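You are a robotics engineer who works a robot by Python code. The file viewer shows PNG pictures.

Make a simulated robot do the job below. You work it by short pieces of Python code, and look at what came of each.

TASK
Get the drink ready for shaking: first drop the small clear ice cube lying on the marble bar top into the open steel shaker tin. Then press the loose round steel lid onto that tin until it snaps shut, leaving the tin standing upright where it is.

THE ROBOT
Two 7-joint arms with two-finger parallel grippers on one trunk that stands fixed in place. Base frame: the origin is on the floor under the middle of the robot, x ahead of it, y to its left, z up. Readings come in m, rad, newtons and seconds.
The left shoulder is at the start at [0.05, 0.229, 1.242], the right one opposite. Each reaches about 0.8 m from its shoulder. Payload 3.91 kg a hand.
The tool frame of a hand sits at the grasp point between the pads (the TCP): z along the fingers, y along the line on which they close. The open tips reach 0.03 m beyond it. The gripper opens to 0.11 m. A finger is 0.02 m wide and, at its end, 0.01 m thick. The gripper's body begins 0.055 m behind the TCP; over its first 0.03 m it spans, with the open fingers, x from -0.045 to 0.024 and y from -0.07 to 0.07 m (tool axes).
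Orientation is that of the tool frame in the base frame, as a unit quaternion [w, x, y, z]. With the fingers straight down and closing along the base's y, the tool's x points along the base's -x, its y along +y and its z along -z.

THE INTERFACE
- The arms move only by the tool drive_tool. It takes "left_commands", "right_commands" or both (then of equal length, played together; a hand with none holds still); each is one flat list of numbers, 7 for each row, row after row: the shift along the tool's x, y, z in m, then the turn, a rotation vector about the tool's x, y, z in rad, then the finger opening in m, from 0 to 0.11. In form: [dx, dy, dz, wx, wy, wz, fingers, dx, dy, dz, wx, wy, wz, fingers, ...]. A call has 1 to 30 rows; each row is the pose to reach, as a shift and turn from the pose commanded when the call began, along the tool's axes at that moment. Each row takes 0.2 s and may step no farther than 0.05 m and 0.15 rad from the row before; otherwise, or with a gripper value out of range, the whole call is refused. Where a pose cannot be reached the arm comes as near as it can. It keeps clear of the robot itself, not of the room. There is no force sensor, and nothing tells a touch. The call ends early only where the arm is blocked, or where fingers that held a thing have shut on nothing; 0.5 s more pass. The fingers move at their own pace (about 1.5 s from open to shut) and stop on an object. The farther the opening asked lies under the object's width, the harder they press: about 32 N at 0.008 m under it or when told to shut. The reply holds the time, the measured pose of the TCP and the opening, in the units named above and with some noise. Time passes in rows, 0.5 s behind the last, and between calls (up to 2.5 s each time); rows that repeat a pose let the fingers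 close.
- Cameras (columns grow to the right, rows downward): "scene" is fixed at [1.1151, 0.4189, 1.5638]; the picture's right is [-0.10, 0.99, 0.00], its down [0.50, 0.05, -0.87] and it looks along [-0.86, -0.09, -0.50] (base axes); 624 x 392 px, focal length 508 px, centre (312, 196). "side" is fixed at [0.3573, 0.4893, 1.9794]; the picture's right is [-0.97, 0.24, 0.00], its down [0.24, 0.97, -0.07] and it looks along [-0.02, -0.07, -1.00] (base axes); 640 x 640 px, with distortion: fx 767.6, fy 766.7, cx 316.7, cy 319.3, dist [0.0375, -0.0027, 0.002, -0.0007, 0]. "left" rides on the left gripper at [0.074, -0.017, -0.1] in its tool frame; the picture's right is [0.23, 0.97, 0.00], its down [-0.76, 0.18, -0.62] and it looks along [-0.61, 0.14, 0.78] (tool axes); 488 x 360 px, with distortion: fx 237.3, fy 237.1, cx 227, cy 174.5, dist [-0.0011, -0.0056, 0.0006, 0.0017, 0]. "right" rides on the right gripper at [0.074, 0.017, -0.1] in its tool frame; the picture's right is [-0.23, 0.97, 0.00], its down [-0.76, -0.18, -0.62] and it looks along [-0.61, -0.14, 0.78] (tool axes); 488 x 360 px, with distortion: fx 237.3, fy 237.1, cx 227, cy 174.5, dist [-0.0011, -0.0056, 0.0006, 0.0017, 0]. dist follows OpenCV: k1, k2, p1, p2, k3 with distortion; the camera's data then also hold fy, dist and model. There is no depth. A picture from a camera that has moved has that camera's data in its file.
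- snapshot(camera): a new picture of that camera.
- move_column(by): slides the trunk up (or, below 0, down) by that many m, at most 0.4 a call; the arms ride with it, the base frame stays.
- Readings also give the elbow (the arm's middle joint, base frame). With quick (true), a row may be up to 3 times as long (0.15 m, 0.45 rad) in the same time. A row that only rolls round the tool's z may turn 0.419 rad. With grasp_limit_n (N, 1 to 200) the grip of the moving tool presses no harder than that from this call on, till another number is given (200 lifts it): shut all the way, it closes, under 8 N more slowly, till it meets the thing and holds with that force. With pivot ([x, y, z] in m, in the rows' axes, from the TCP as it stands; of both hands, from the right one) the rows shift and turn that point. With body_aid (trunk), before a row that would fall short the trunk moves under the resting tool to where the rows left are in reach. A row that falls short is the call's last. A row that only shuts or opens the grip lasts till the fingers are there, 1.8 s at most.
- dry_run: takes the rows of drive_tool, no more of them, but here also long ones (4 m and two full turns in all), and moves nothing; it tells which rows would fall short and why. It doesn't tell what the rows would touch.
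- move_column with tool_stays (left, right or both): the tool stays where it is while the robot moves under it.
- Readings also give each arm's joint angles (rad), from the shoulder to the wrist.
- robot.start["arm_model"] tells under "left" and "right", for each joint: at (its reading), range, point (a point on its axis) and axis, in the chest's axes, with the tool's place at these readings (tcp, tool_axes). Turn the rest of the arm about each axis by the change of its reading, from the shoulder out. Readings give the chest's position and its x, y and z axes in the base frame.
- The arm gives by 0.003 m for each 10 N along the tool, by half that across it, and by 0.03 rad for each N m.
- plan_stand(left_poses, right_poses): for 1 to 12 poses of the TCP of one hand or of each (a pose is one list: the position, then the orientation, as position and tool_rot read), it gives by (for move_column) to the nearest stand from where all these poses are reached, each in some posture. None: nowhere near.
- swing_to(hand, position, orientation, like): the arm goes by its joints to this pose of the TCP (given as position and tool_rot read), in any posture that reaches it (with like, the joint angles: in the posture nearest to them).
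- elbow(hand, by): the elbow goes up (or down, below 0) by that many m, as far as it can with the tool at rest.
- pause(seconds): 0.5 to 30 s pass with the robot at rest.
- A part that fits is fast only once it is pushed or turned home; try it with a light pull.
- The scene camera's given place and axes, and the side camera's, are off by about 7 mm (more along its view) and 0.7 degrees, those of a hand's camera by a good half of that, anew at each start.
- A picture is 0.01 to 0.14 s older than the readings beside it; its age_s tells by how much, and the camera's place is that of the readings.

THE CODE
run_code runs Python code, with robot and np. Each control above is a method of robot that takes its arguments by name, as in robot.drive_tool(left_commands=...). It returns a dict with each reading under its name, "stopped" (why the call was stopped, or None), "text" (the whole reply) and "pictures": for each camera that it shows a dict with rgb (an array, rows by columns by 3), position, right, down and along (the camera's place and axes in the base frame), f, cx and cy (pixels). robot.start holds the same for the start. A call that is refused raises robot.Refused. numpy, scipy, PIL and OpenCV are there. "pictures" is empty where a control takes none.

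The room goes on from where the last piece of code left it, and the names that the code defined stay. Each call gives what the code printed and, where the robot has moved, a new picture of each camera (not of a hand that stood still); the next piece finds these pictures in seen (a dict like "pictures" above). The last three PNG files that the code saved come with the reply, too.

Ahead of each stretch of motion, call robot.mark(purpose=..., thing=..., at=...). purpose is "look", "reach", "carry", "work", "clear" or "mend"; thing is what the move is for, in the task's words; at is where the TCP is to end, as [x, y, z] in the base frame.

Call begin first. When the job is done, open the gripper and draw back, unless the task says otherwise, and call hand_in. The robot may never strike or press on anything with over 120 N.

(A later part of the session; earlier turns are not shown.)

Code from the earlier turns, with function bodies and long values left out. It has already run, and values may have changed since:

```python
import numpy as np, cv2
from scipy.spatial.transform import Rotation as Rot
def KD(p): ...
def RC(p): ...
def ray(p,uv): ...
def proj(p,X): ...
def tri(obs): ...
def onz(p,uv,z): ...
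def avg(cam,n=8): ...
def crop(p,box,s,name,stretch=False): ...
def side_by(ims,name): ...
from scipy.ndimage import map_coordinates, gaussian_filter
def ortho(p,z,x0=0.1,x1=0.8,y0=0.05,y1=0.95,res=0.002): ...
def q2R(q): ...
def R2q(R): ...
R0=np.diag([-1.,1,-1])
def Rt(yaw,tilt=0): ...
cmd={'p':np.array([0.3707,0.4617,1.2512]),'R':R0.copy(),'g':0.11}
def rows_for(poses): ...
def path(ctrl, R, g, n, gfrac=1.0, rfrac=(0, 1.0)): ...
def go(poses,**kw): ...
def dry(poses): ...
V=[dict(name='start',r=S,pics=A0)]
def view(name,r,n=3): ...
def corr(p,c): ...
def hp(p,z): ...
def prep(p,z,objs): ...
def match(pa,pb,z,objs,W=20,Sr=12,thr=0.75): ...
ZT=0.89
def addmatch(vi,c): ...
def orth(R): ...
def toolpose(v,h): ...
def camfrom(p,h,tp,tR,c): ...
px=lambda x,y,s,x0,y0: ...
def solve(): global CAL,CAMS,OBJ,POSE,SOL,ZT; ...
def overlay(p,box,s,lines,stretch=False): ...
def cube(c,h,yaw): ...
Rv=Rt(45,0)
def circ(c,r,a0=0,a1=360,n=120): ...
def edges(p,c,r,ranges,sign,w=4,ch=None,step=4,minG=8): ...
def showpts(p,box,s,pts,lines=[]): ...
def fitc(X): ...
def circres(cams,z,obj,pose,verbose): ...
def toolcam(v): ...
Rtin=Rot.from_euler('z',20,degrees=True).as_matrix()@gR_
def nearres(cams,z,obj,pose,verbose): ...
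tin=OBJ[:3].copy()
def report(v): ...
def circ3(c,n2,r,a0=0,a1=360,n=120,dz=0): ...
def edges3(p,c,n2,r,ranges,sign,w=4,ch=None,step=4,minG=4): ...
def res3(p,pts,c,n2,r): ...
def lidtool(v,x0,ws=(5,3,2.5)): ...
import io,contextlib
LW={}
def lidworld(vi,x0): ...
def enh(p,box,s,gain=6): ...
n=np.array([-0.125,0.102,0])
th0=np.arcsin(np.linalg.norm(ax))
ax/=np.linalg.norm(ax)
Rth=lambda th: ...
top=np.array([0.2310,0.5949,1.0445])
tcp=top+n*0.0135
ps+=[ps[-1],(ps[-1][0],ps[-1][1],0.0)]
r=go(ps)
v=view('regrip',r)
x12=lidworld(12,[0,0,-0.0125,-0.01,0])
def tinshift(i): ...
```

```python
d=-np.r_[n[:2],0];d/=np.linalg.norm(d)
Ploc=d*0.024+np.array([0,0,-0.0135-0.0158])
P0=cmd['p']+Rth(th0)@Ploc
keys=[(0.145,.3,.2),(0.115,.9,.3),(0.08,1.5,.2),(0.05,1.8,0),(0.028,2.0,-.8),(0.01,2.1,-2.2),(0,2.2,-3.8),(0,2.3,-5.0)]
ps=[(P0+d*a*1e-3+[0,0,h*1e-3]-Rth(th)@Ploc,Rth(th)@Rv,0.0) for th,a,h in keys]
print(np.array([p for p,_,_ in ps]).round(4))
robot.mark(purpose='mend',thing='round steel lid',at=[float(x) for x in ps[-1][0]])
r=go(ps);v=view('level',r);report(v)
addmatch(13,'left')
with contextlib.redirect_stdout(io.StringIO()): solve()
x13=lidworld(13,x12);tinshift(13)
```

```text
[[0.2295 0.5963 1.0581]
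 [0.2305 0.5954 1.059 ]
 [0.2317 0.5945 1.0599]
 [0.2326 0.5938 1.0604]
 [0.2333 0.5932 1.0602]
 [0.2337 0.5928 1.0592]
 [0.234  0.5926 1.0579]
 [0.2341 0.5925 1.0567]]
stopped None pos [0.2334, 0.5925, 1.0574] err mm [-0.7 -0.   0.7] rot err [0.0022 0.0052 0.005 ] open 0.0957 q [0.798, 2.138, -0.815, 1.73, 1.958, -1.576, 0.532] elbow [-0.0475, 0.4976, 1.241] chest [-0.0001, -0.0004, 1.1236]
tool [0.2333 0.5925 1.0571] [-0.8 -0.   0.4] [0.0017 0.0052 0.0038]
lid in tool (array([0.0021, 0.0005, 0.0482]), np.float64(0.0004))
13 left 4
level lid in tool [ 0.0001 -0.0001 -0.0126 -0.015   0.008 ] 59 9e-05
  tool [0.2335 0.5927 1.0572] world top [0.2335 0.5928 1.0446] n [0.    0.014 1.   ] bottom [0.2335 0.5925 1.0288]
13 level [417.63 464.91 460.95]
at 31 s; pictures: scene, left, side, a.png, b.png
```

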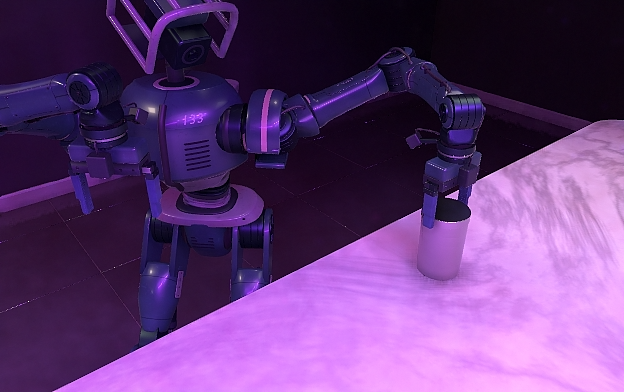

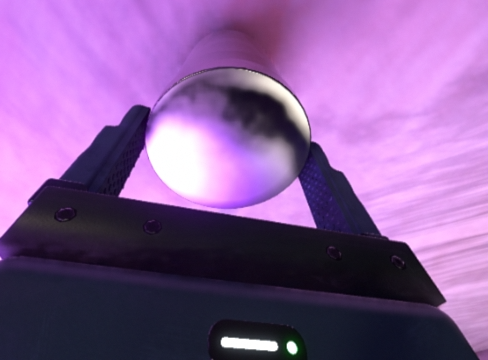

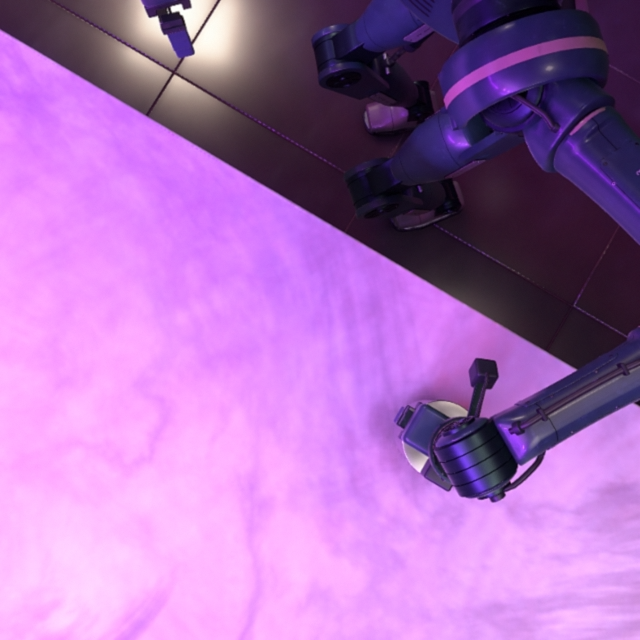

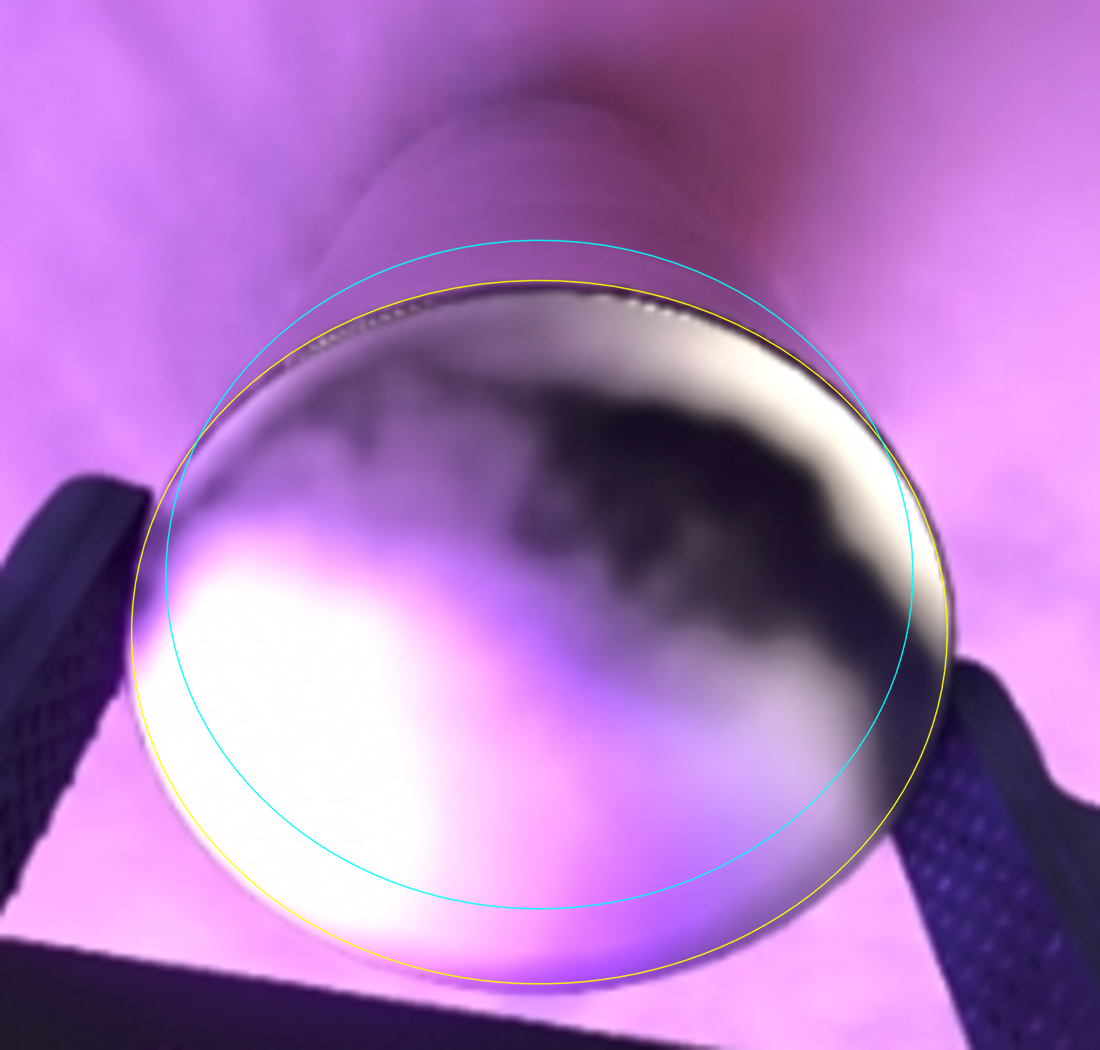

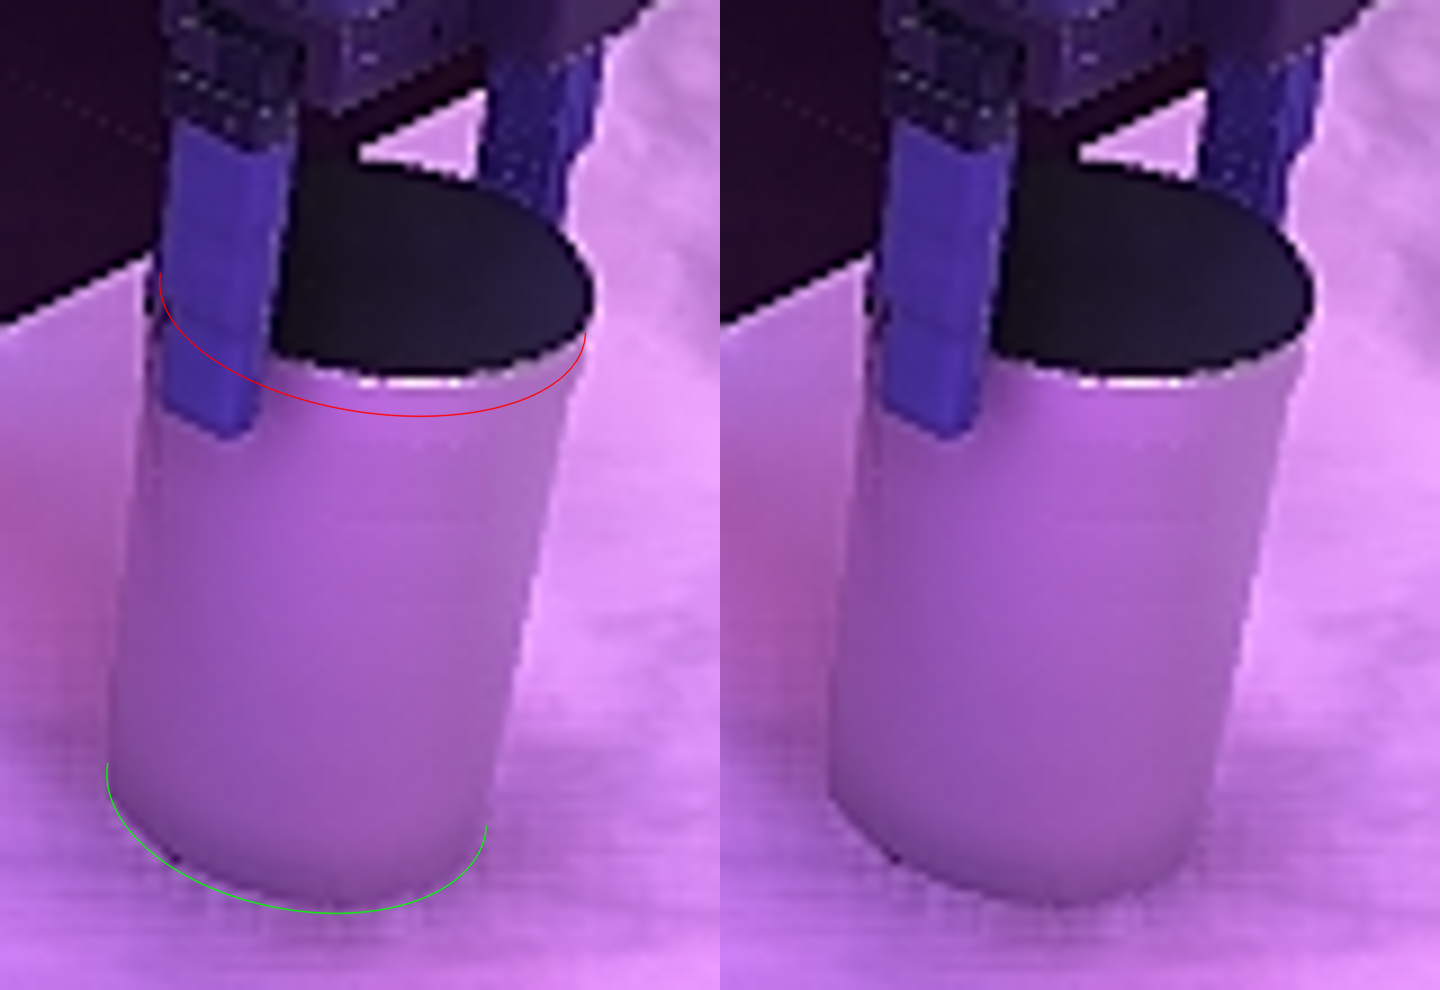

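```python
robot.mark(purpose='work',thing='round steel lid',at=[0.2335,0.5927,1.049])
ps=path([[0.2335,0.5924,1.0395]],Rv,0.0,7)
r=go(ps);v=view('press2',r);report(v)
addmatch(14,'left')
with contextlib.redirect_stdout(io.StringIO()): solve()
x14=lidworld(14,x13);tinshift(14)
```

```text
stopped None pos [0.2336, 0.5928, 1.0469] err mm [0.1 0.4 7.4] rot err [ 0.0094 -0.0069  0.0139] open 0.0956 q [0.81, 2.142, -0.859, 1.747, 1.946, -1.532, 0.541] elbow [-0.0534, 0.5003, 1.2384] chest [-0.001, -0.0009, 1.1221]
tool [0.2336 0.5927 1.0464] [0.1 0.3 6.9] [ 0.0092 -0.0064  0.0132]
lid in tool (array([0.0038, 0.0009, 0.0492]), np.float64(0.00045))
14 left 4
press2 lid in tool [ 0.0002  0.     -0.0102 -0.0101  0.0117] 51 7e-05
  tool [0.2336 0.5929 1.0465] world top [0.2338 0.5931 1.0363] n [-0.005  0.006  1.   ] bottom [0.2339 0.593  1.0205]
14 press2 [417.72 464.94 460.97]
at 33 s; pictures: scene, left, side, a.png, b.png
```

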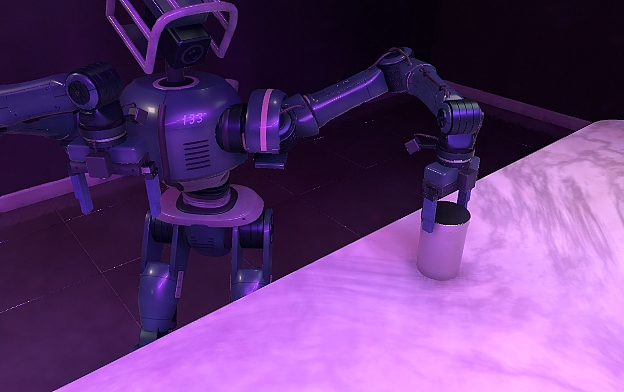

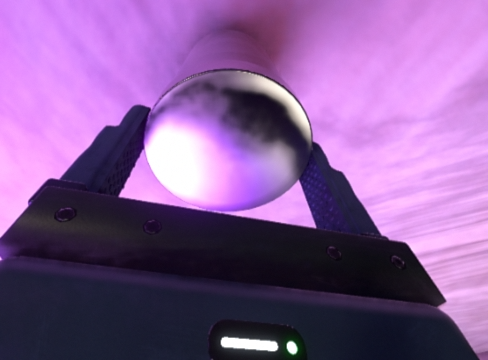

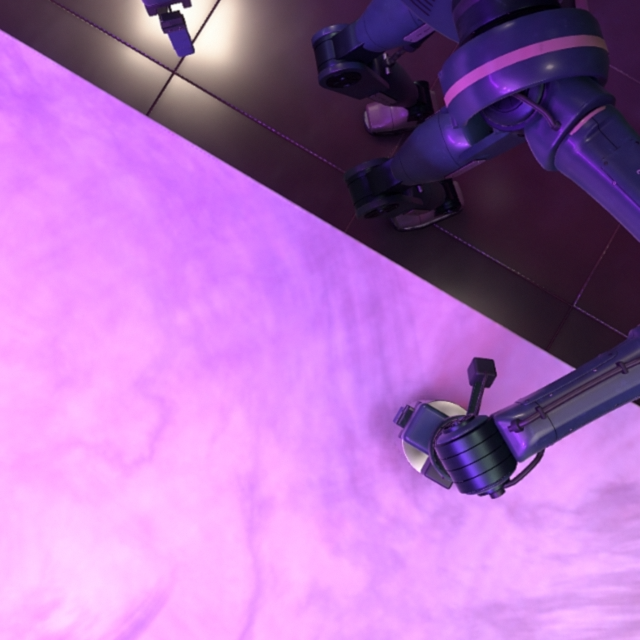

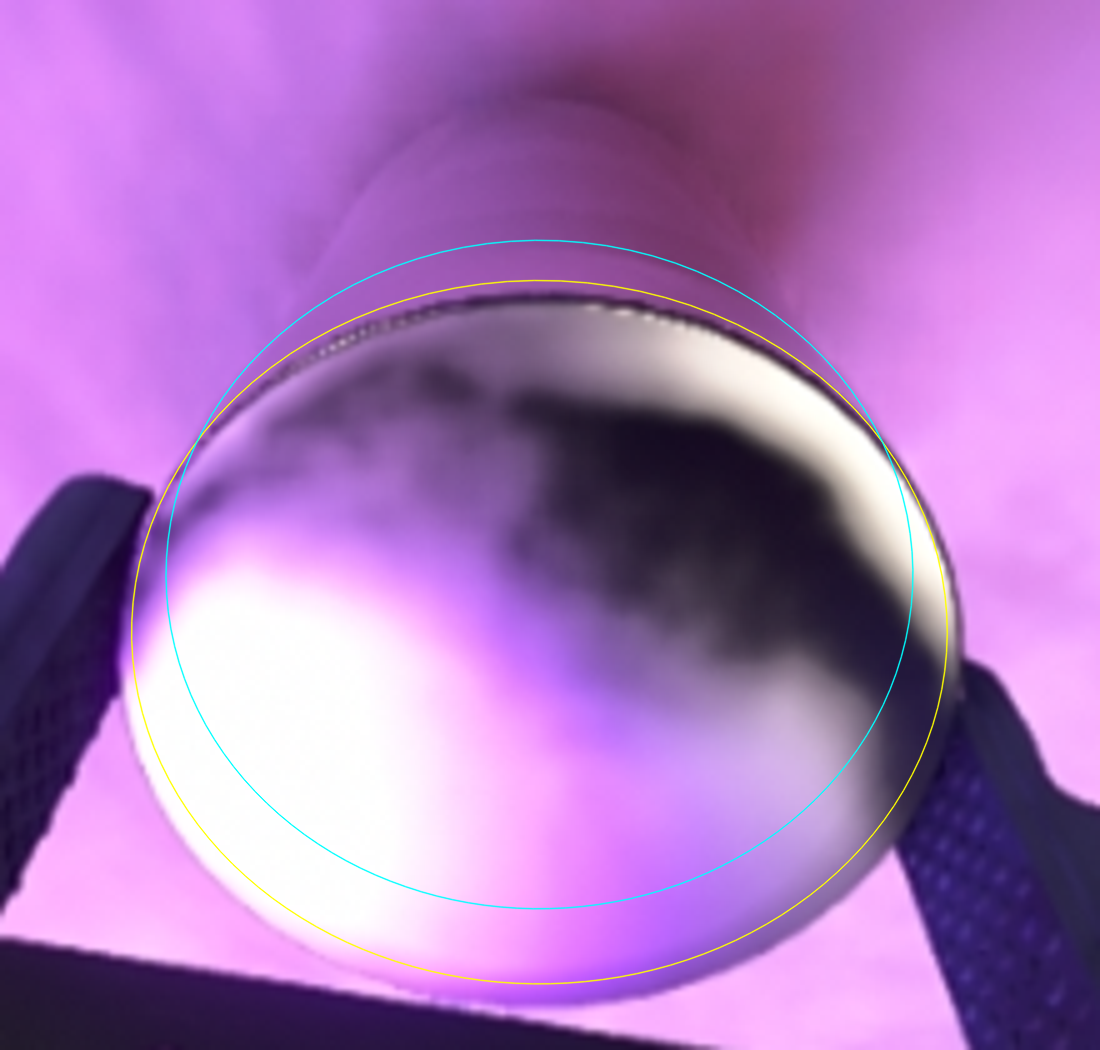

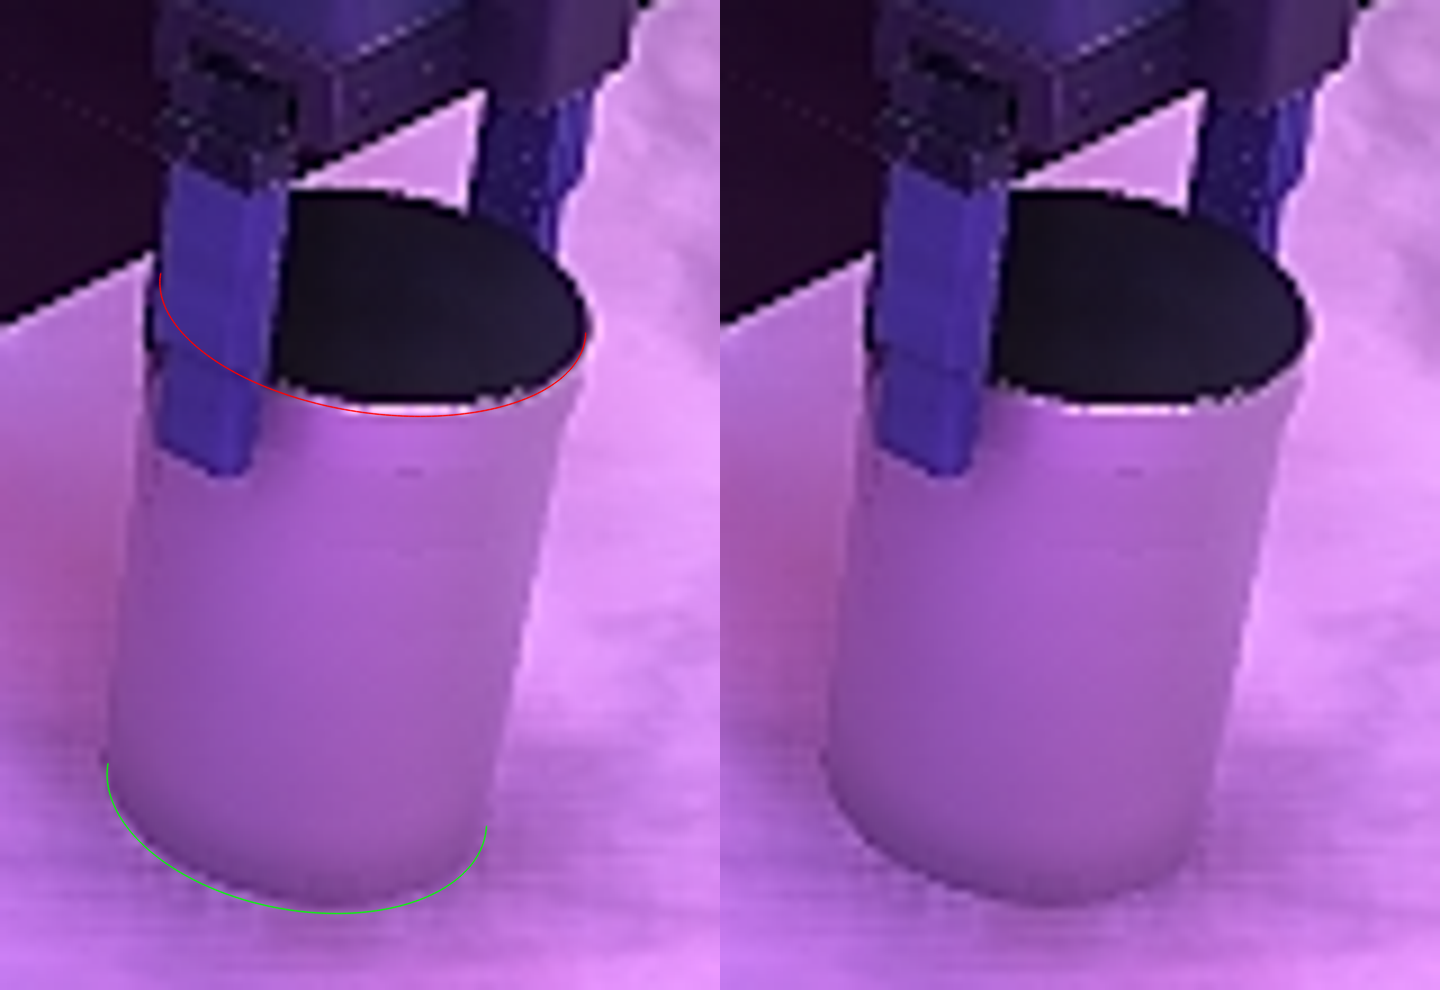

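```python
robot.mark(purpose='work',thing='round steel lid',at=[0.2335,0.5927,1.053])
ps=path([[0.2335,0.5926,1.0535]],Rv,0.0,5)
r=go(ps);v=view('pull',r);report(v)
addmatch(15,'left')
with contextlib.redirect_stdout(io.StringIO()): solve()
x15=lidworld(15,x14);tinshift(15)
side_by([crop(V[i]['pics']['scene'],(408,190,480,290),9,None) for i in (14,15)],'c.png')
```

```text
stopped None pos [0.2329, 0.5933, 1.0554] err mm [-0.6  0.7  1.9] rot err [ 0.      0.     -0.0014] open 0.0954 q [0.805, 2.138, -0.827, 1.735, 1.958, -1.566, 0.531] elbow [-0.0541, 0.4967, 1.2389] chest [0.0003, -0.0002, 1.1226]
tool [0.2336 0.5923 1.0558] [ 0.1 -0.3  2.3] [ 0.0003 -0.0007 -0.0004]
lid in tool (array([0.0041, 0.001 , 0.0495]), np.float64(0.00051))
15 left 3
pull lid in tool [-0.     -0.0001 -0.0091 -0.0218  0.0056] 50 8e-05
  tool [0.2341 0.592  1.0552] world top [0.2342 0.5919 1.0461] n [-0.013  0.02   1.   ] bottom [0.2344 0.5916 1.0303]
15 pull [417.34 464.59 460.47]
at 34 s; pictures: scene, left, side, a.png, b.png, c.png
```

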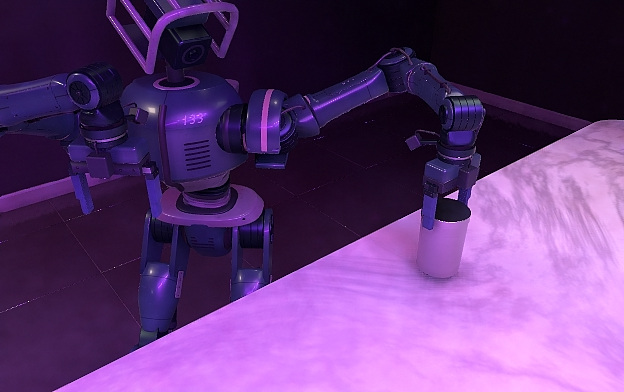

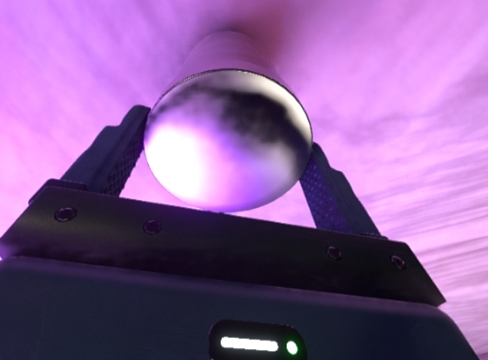

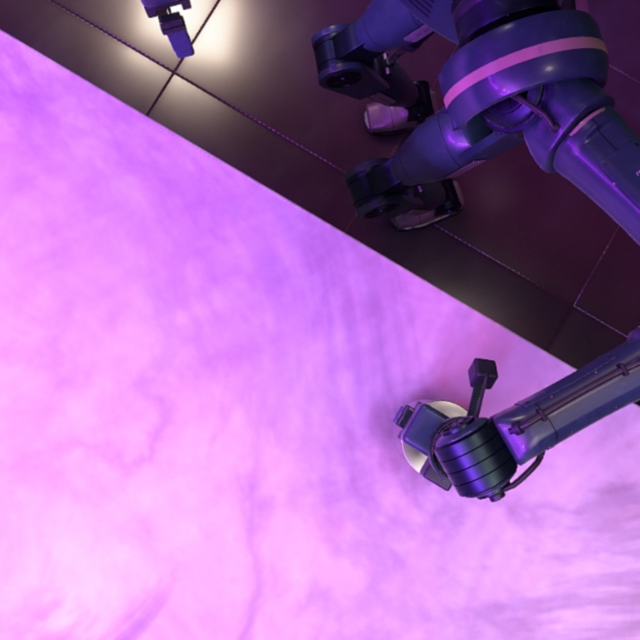

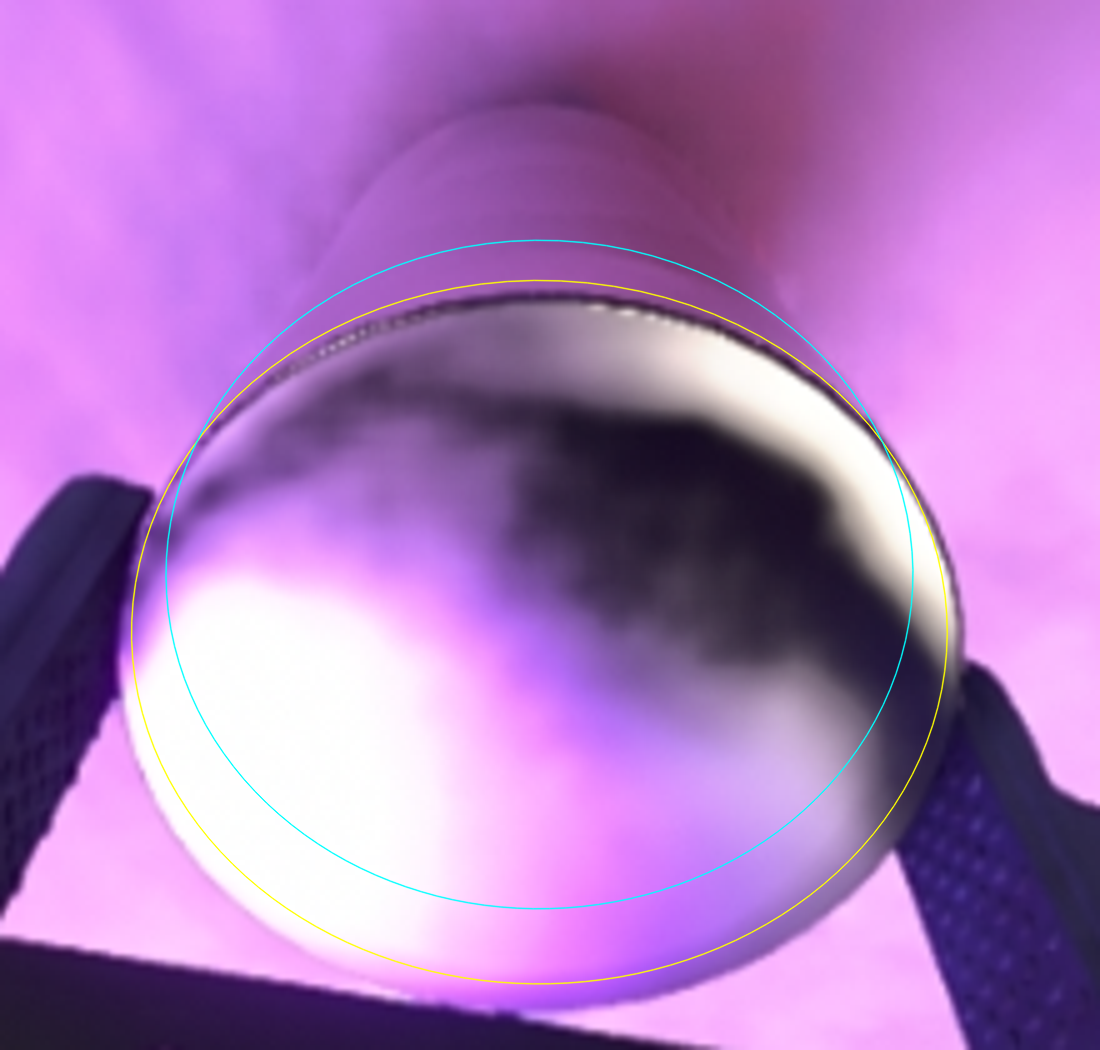

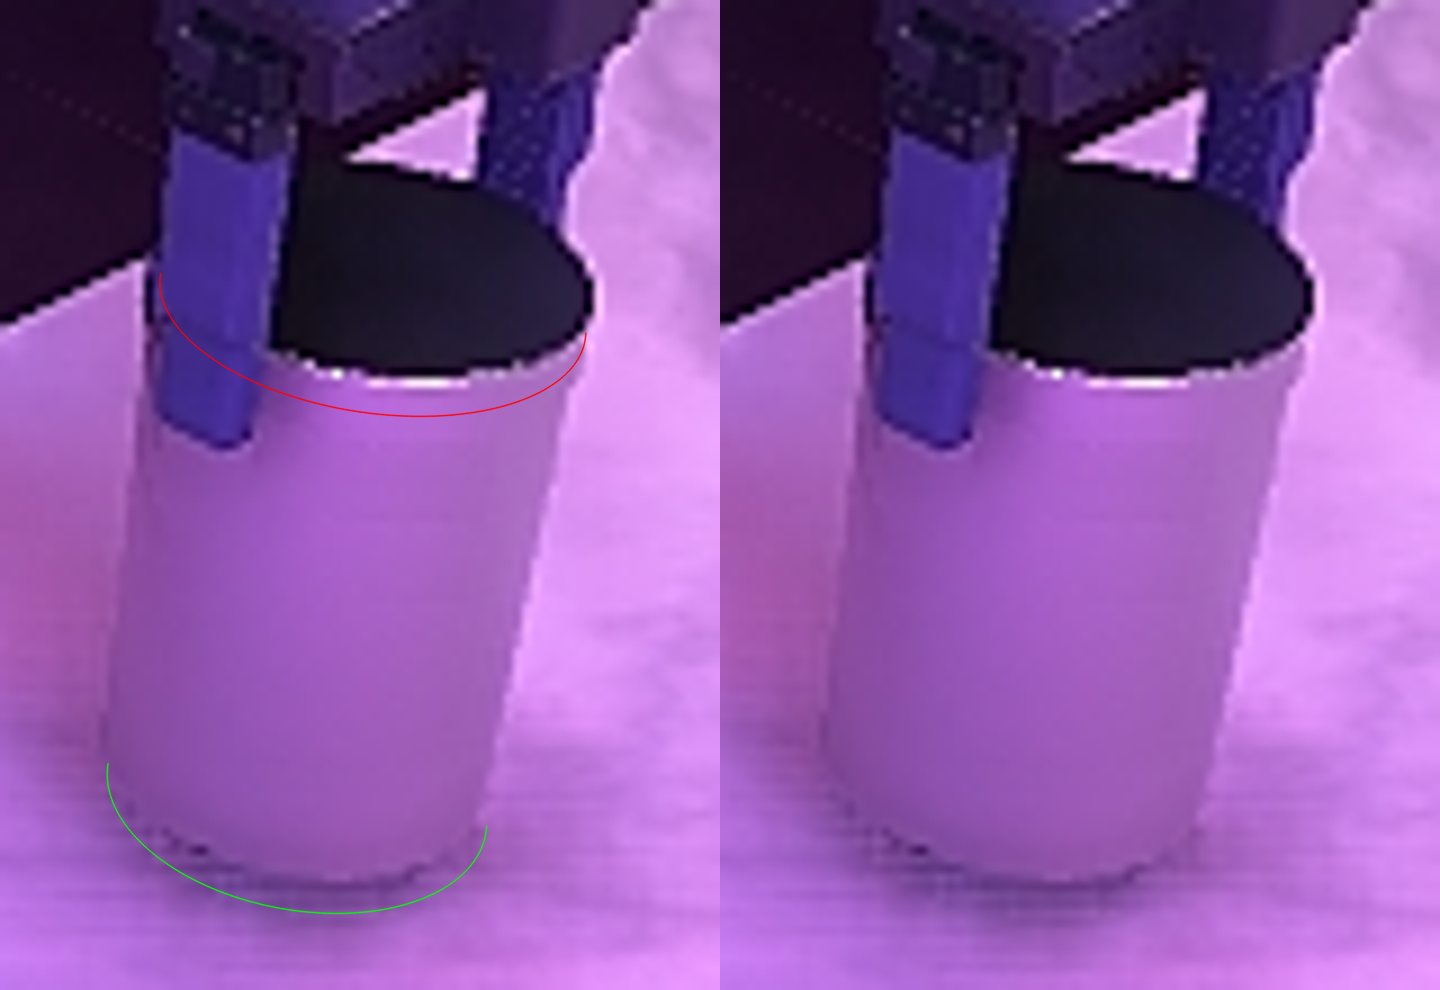

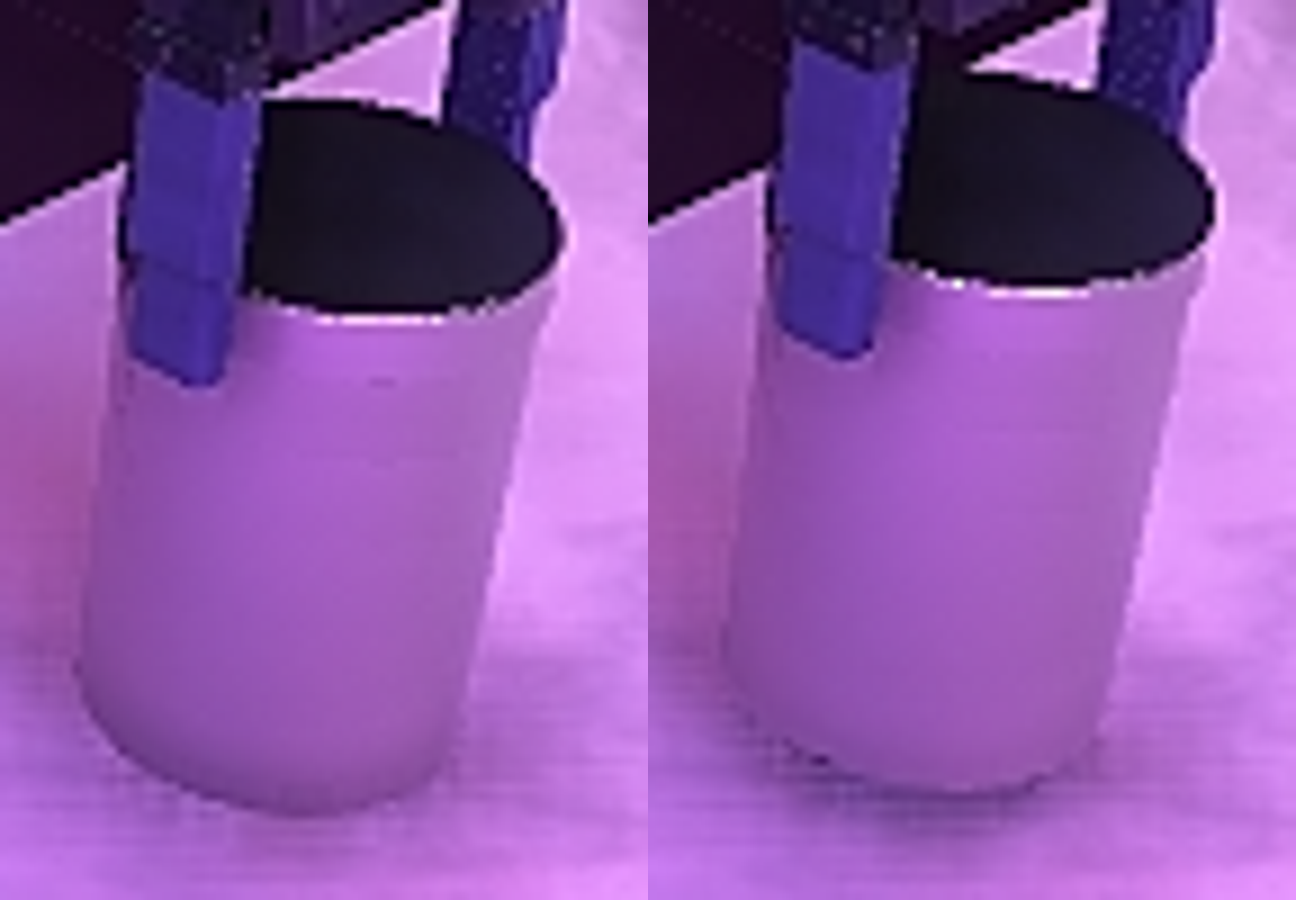

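```python
robot.mark(purpose='carry',thing='shaker tin',at=[0.2333,0.5930,1.0455])
ps=path([[0.2330,0.5932,1.0425]],Rv,0.0,5)
r=go(ps)
robot.mark(purpose='clear',thing='round steel lid',at=[0.29,0.50,1.15])
p0=cmd['p'].copy()
ps=[(p0,Rv,0.11)]+path([np.r_[p0[:2],1.12],np.r_[p0[:2],1.15],[0.29,0.50,1.15]],Rv,0.11,10,gfrac=0)
print(np.array([p for p,_,_ in ps]).round(4))
r=go(ps);v=view('end',r)
sc=dict(CAMS[(0,'scene')],rgb=v['pics']['scene']['rgb']);sd=dict(CAMS[(0,'side')],rgb=v['pics']['side']['rgb'])
L2=[(circ(np.r_[tin[:2],1.036],.0471),(255,255,0)),(circ(np.r_[tin[:2],ZT],.0435,-100,80),(0,255,0))]
side_by([overlay(sc,(405,185,485,290),7,L2),overlay(sd,(390,390,490,490),7,L2)],'a.png')
```

```text
stopped None pos [0.2334, 0.5933, 1.0477] err mm [0.4 0.1 5.2] rot err [ 0.0015 -0.0037  0.0005] open 0.0954 q [0.812, 2.138, -0.859, 1.74, 1.951, -1.541, 0.525] elbow [-0.052, 0.4997, 1.2393] chest [-0.0016, -0.0005, 1.1224]
[[0.233  0.5932 1.0425]
 [0.233  0.5932 1.0471]
 [0.233  0.5932 1.0604]
 [0.2334 0.5926 1.0811]
 [0.2354 0.5893 1.1068]
 [0.2431 0.5767 1.1312]
 [0.2565 0.5548 1.1438]
 [0.2699 0.5329 1.1483]
 [0.2807 0.5152 1.1497]
 [0.2876 0.5039 1.15  ]
 [0.29   0.5    1.15  ]]
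stopped None pos [0.2883, 0.4993, 1.1513] err mm [-1.7 -0.7  1.3] rot err [ 0.0008 -0.0018  0.0005] open 0.1101 q [0.438, 2.199, -0.255, 1.747, 2.175, -1.698, 0.784] elbow [-0.0075, 0.4833, 1.2911] chest [-0.0005, -0.0004, 1.1213]
at 38 s; pictures: scene, left, side, a.png
```

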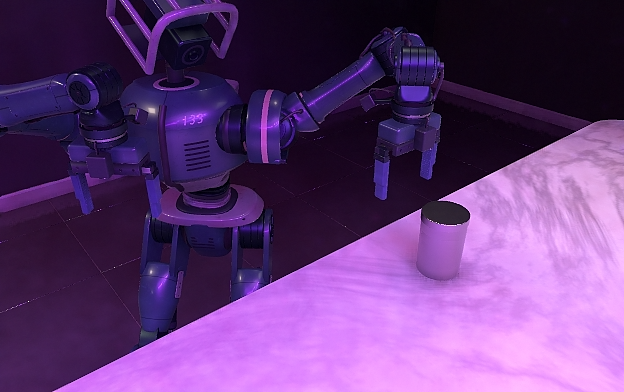

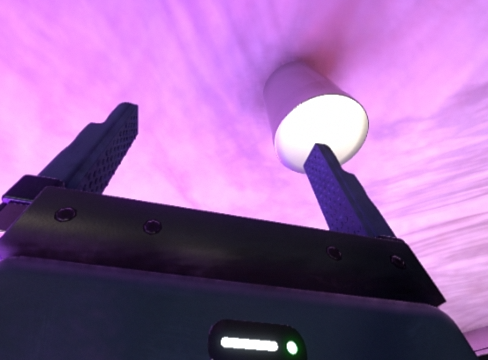

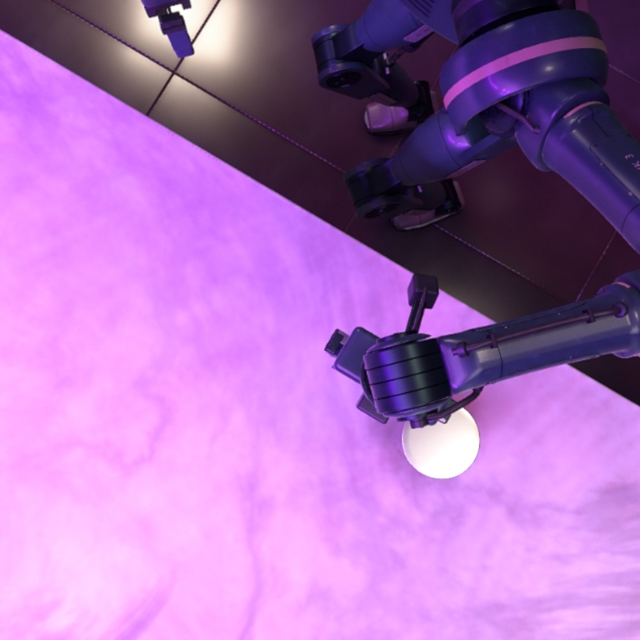

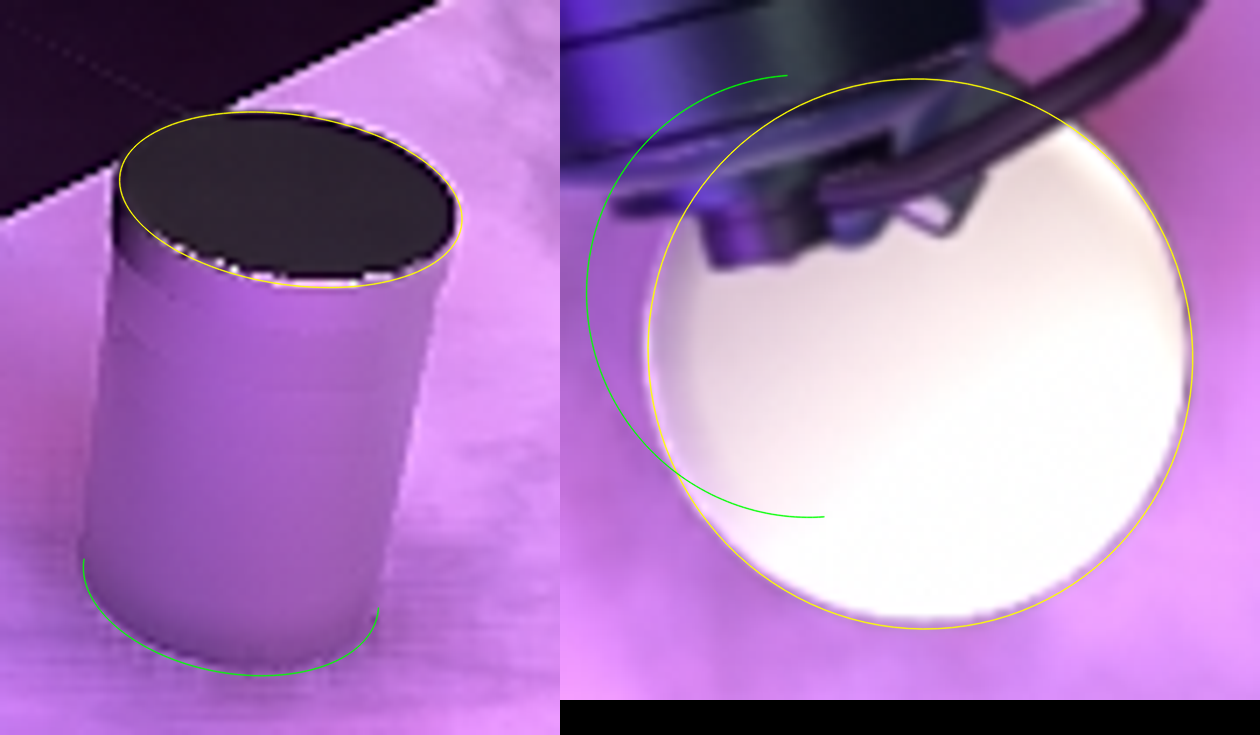

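Request:
hand_in()

```text
Handed in.
```

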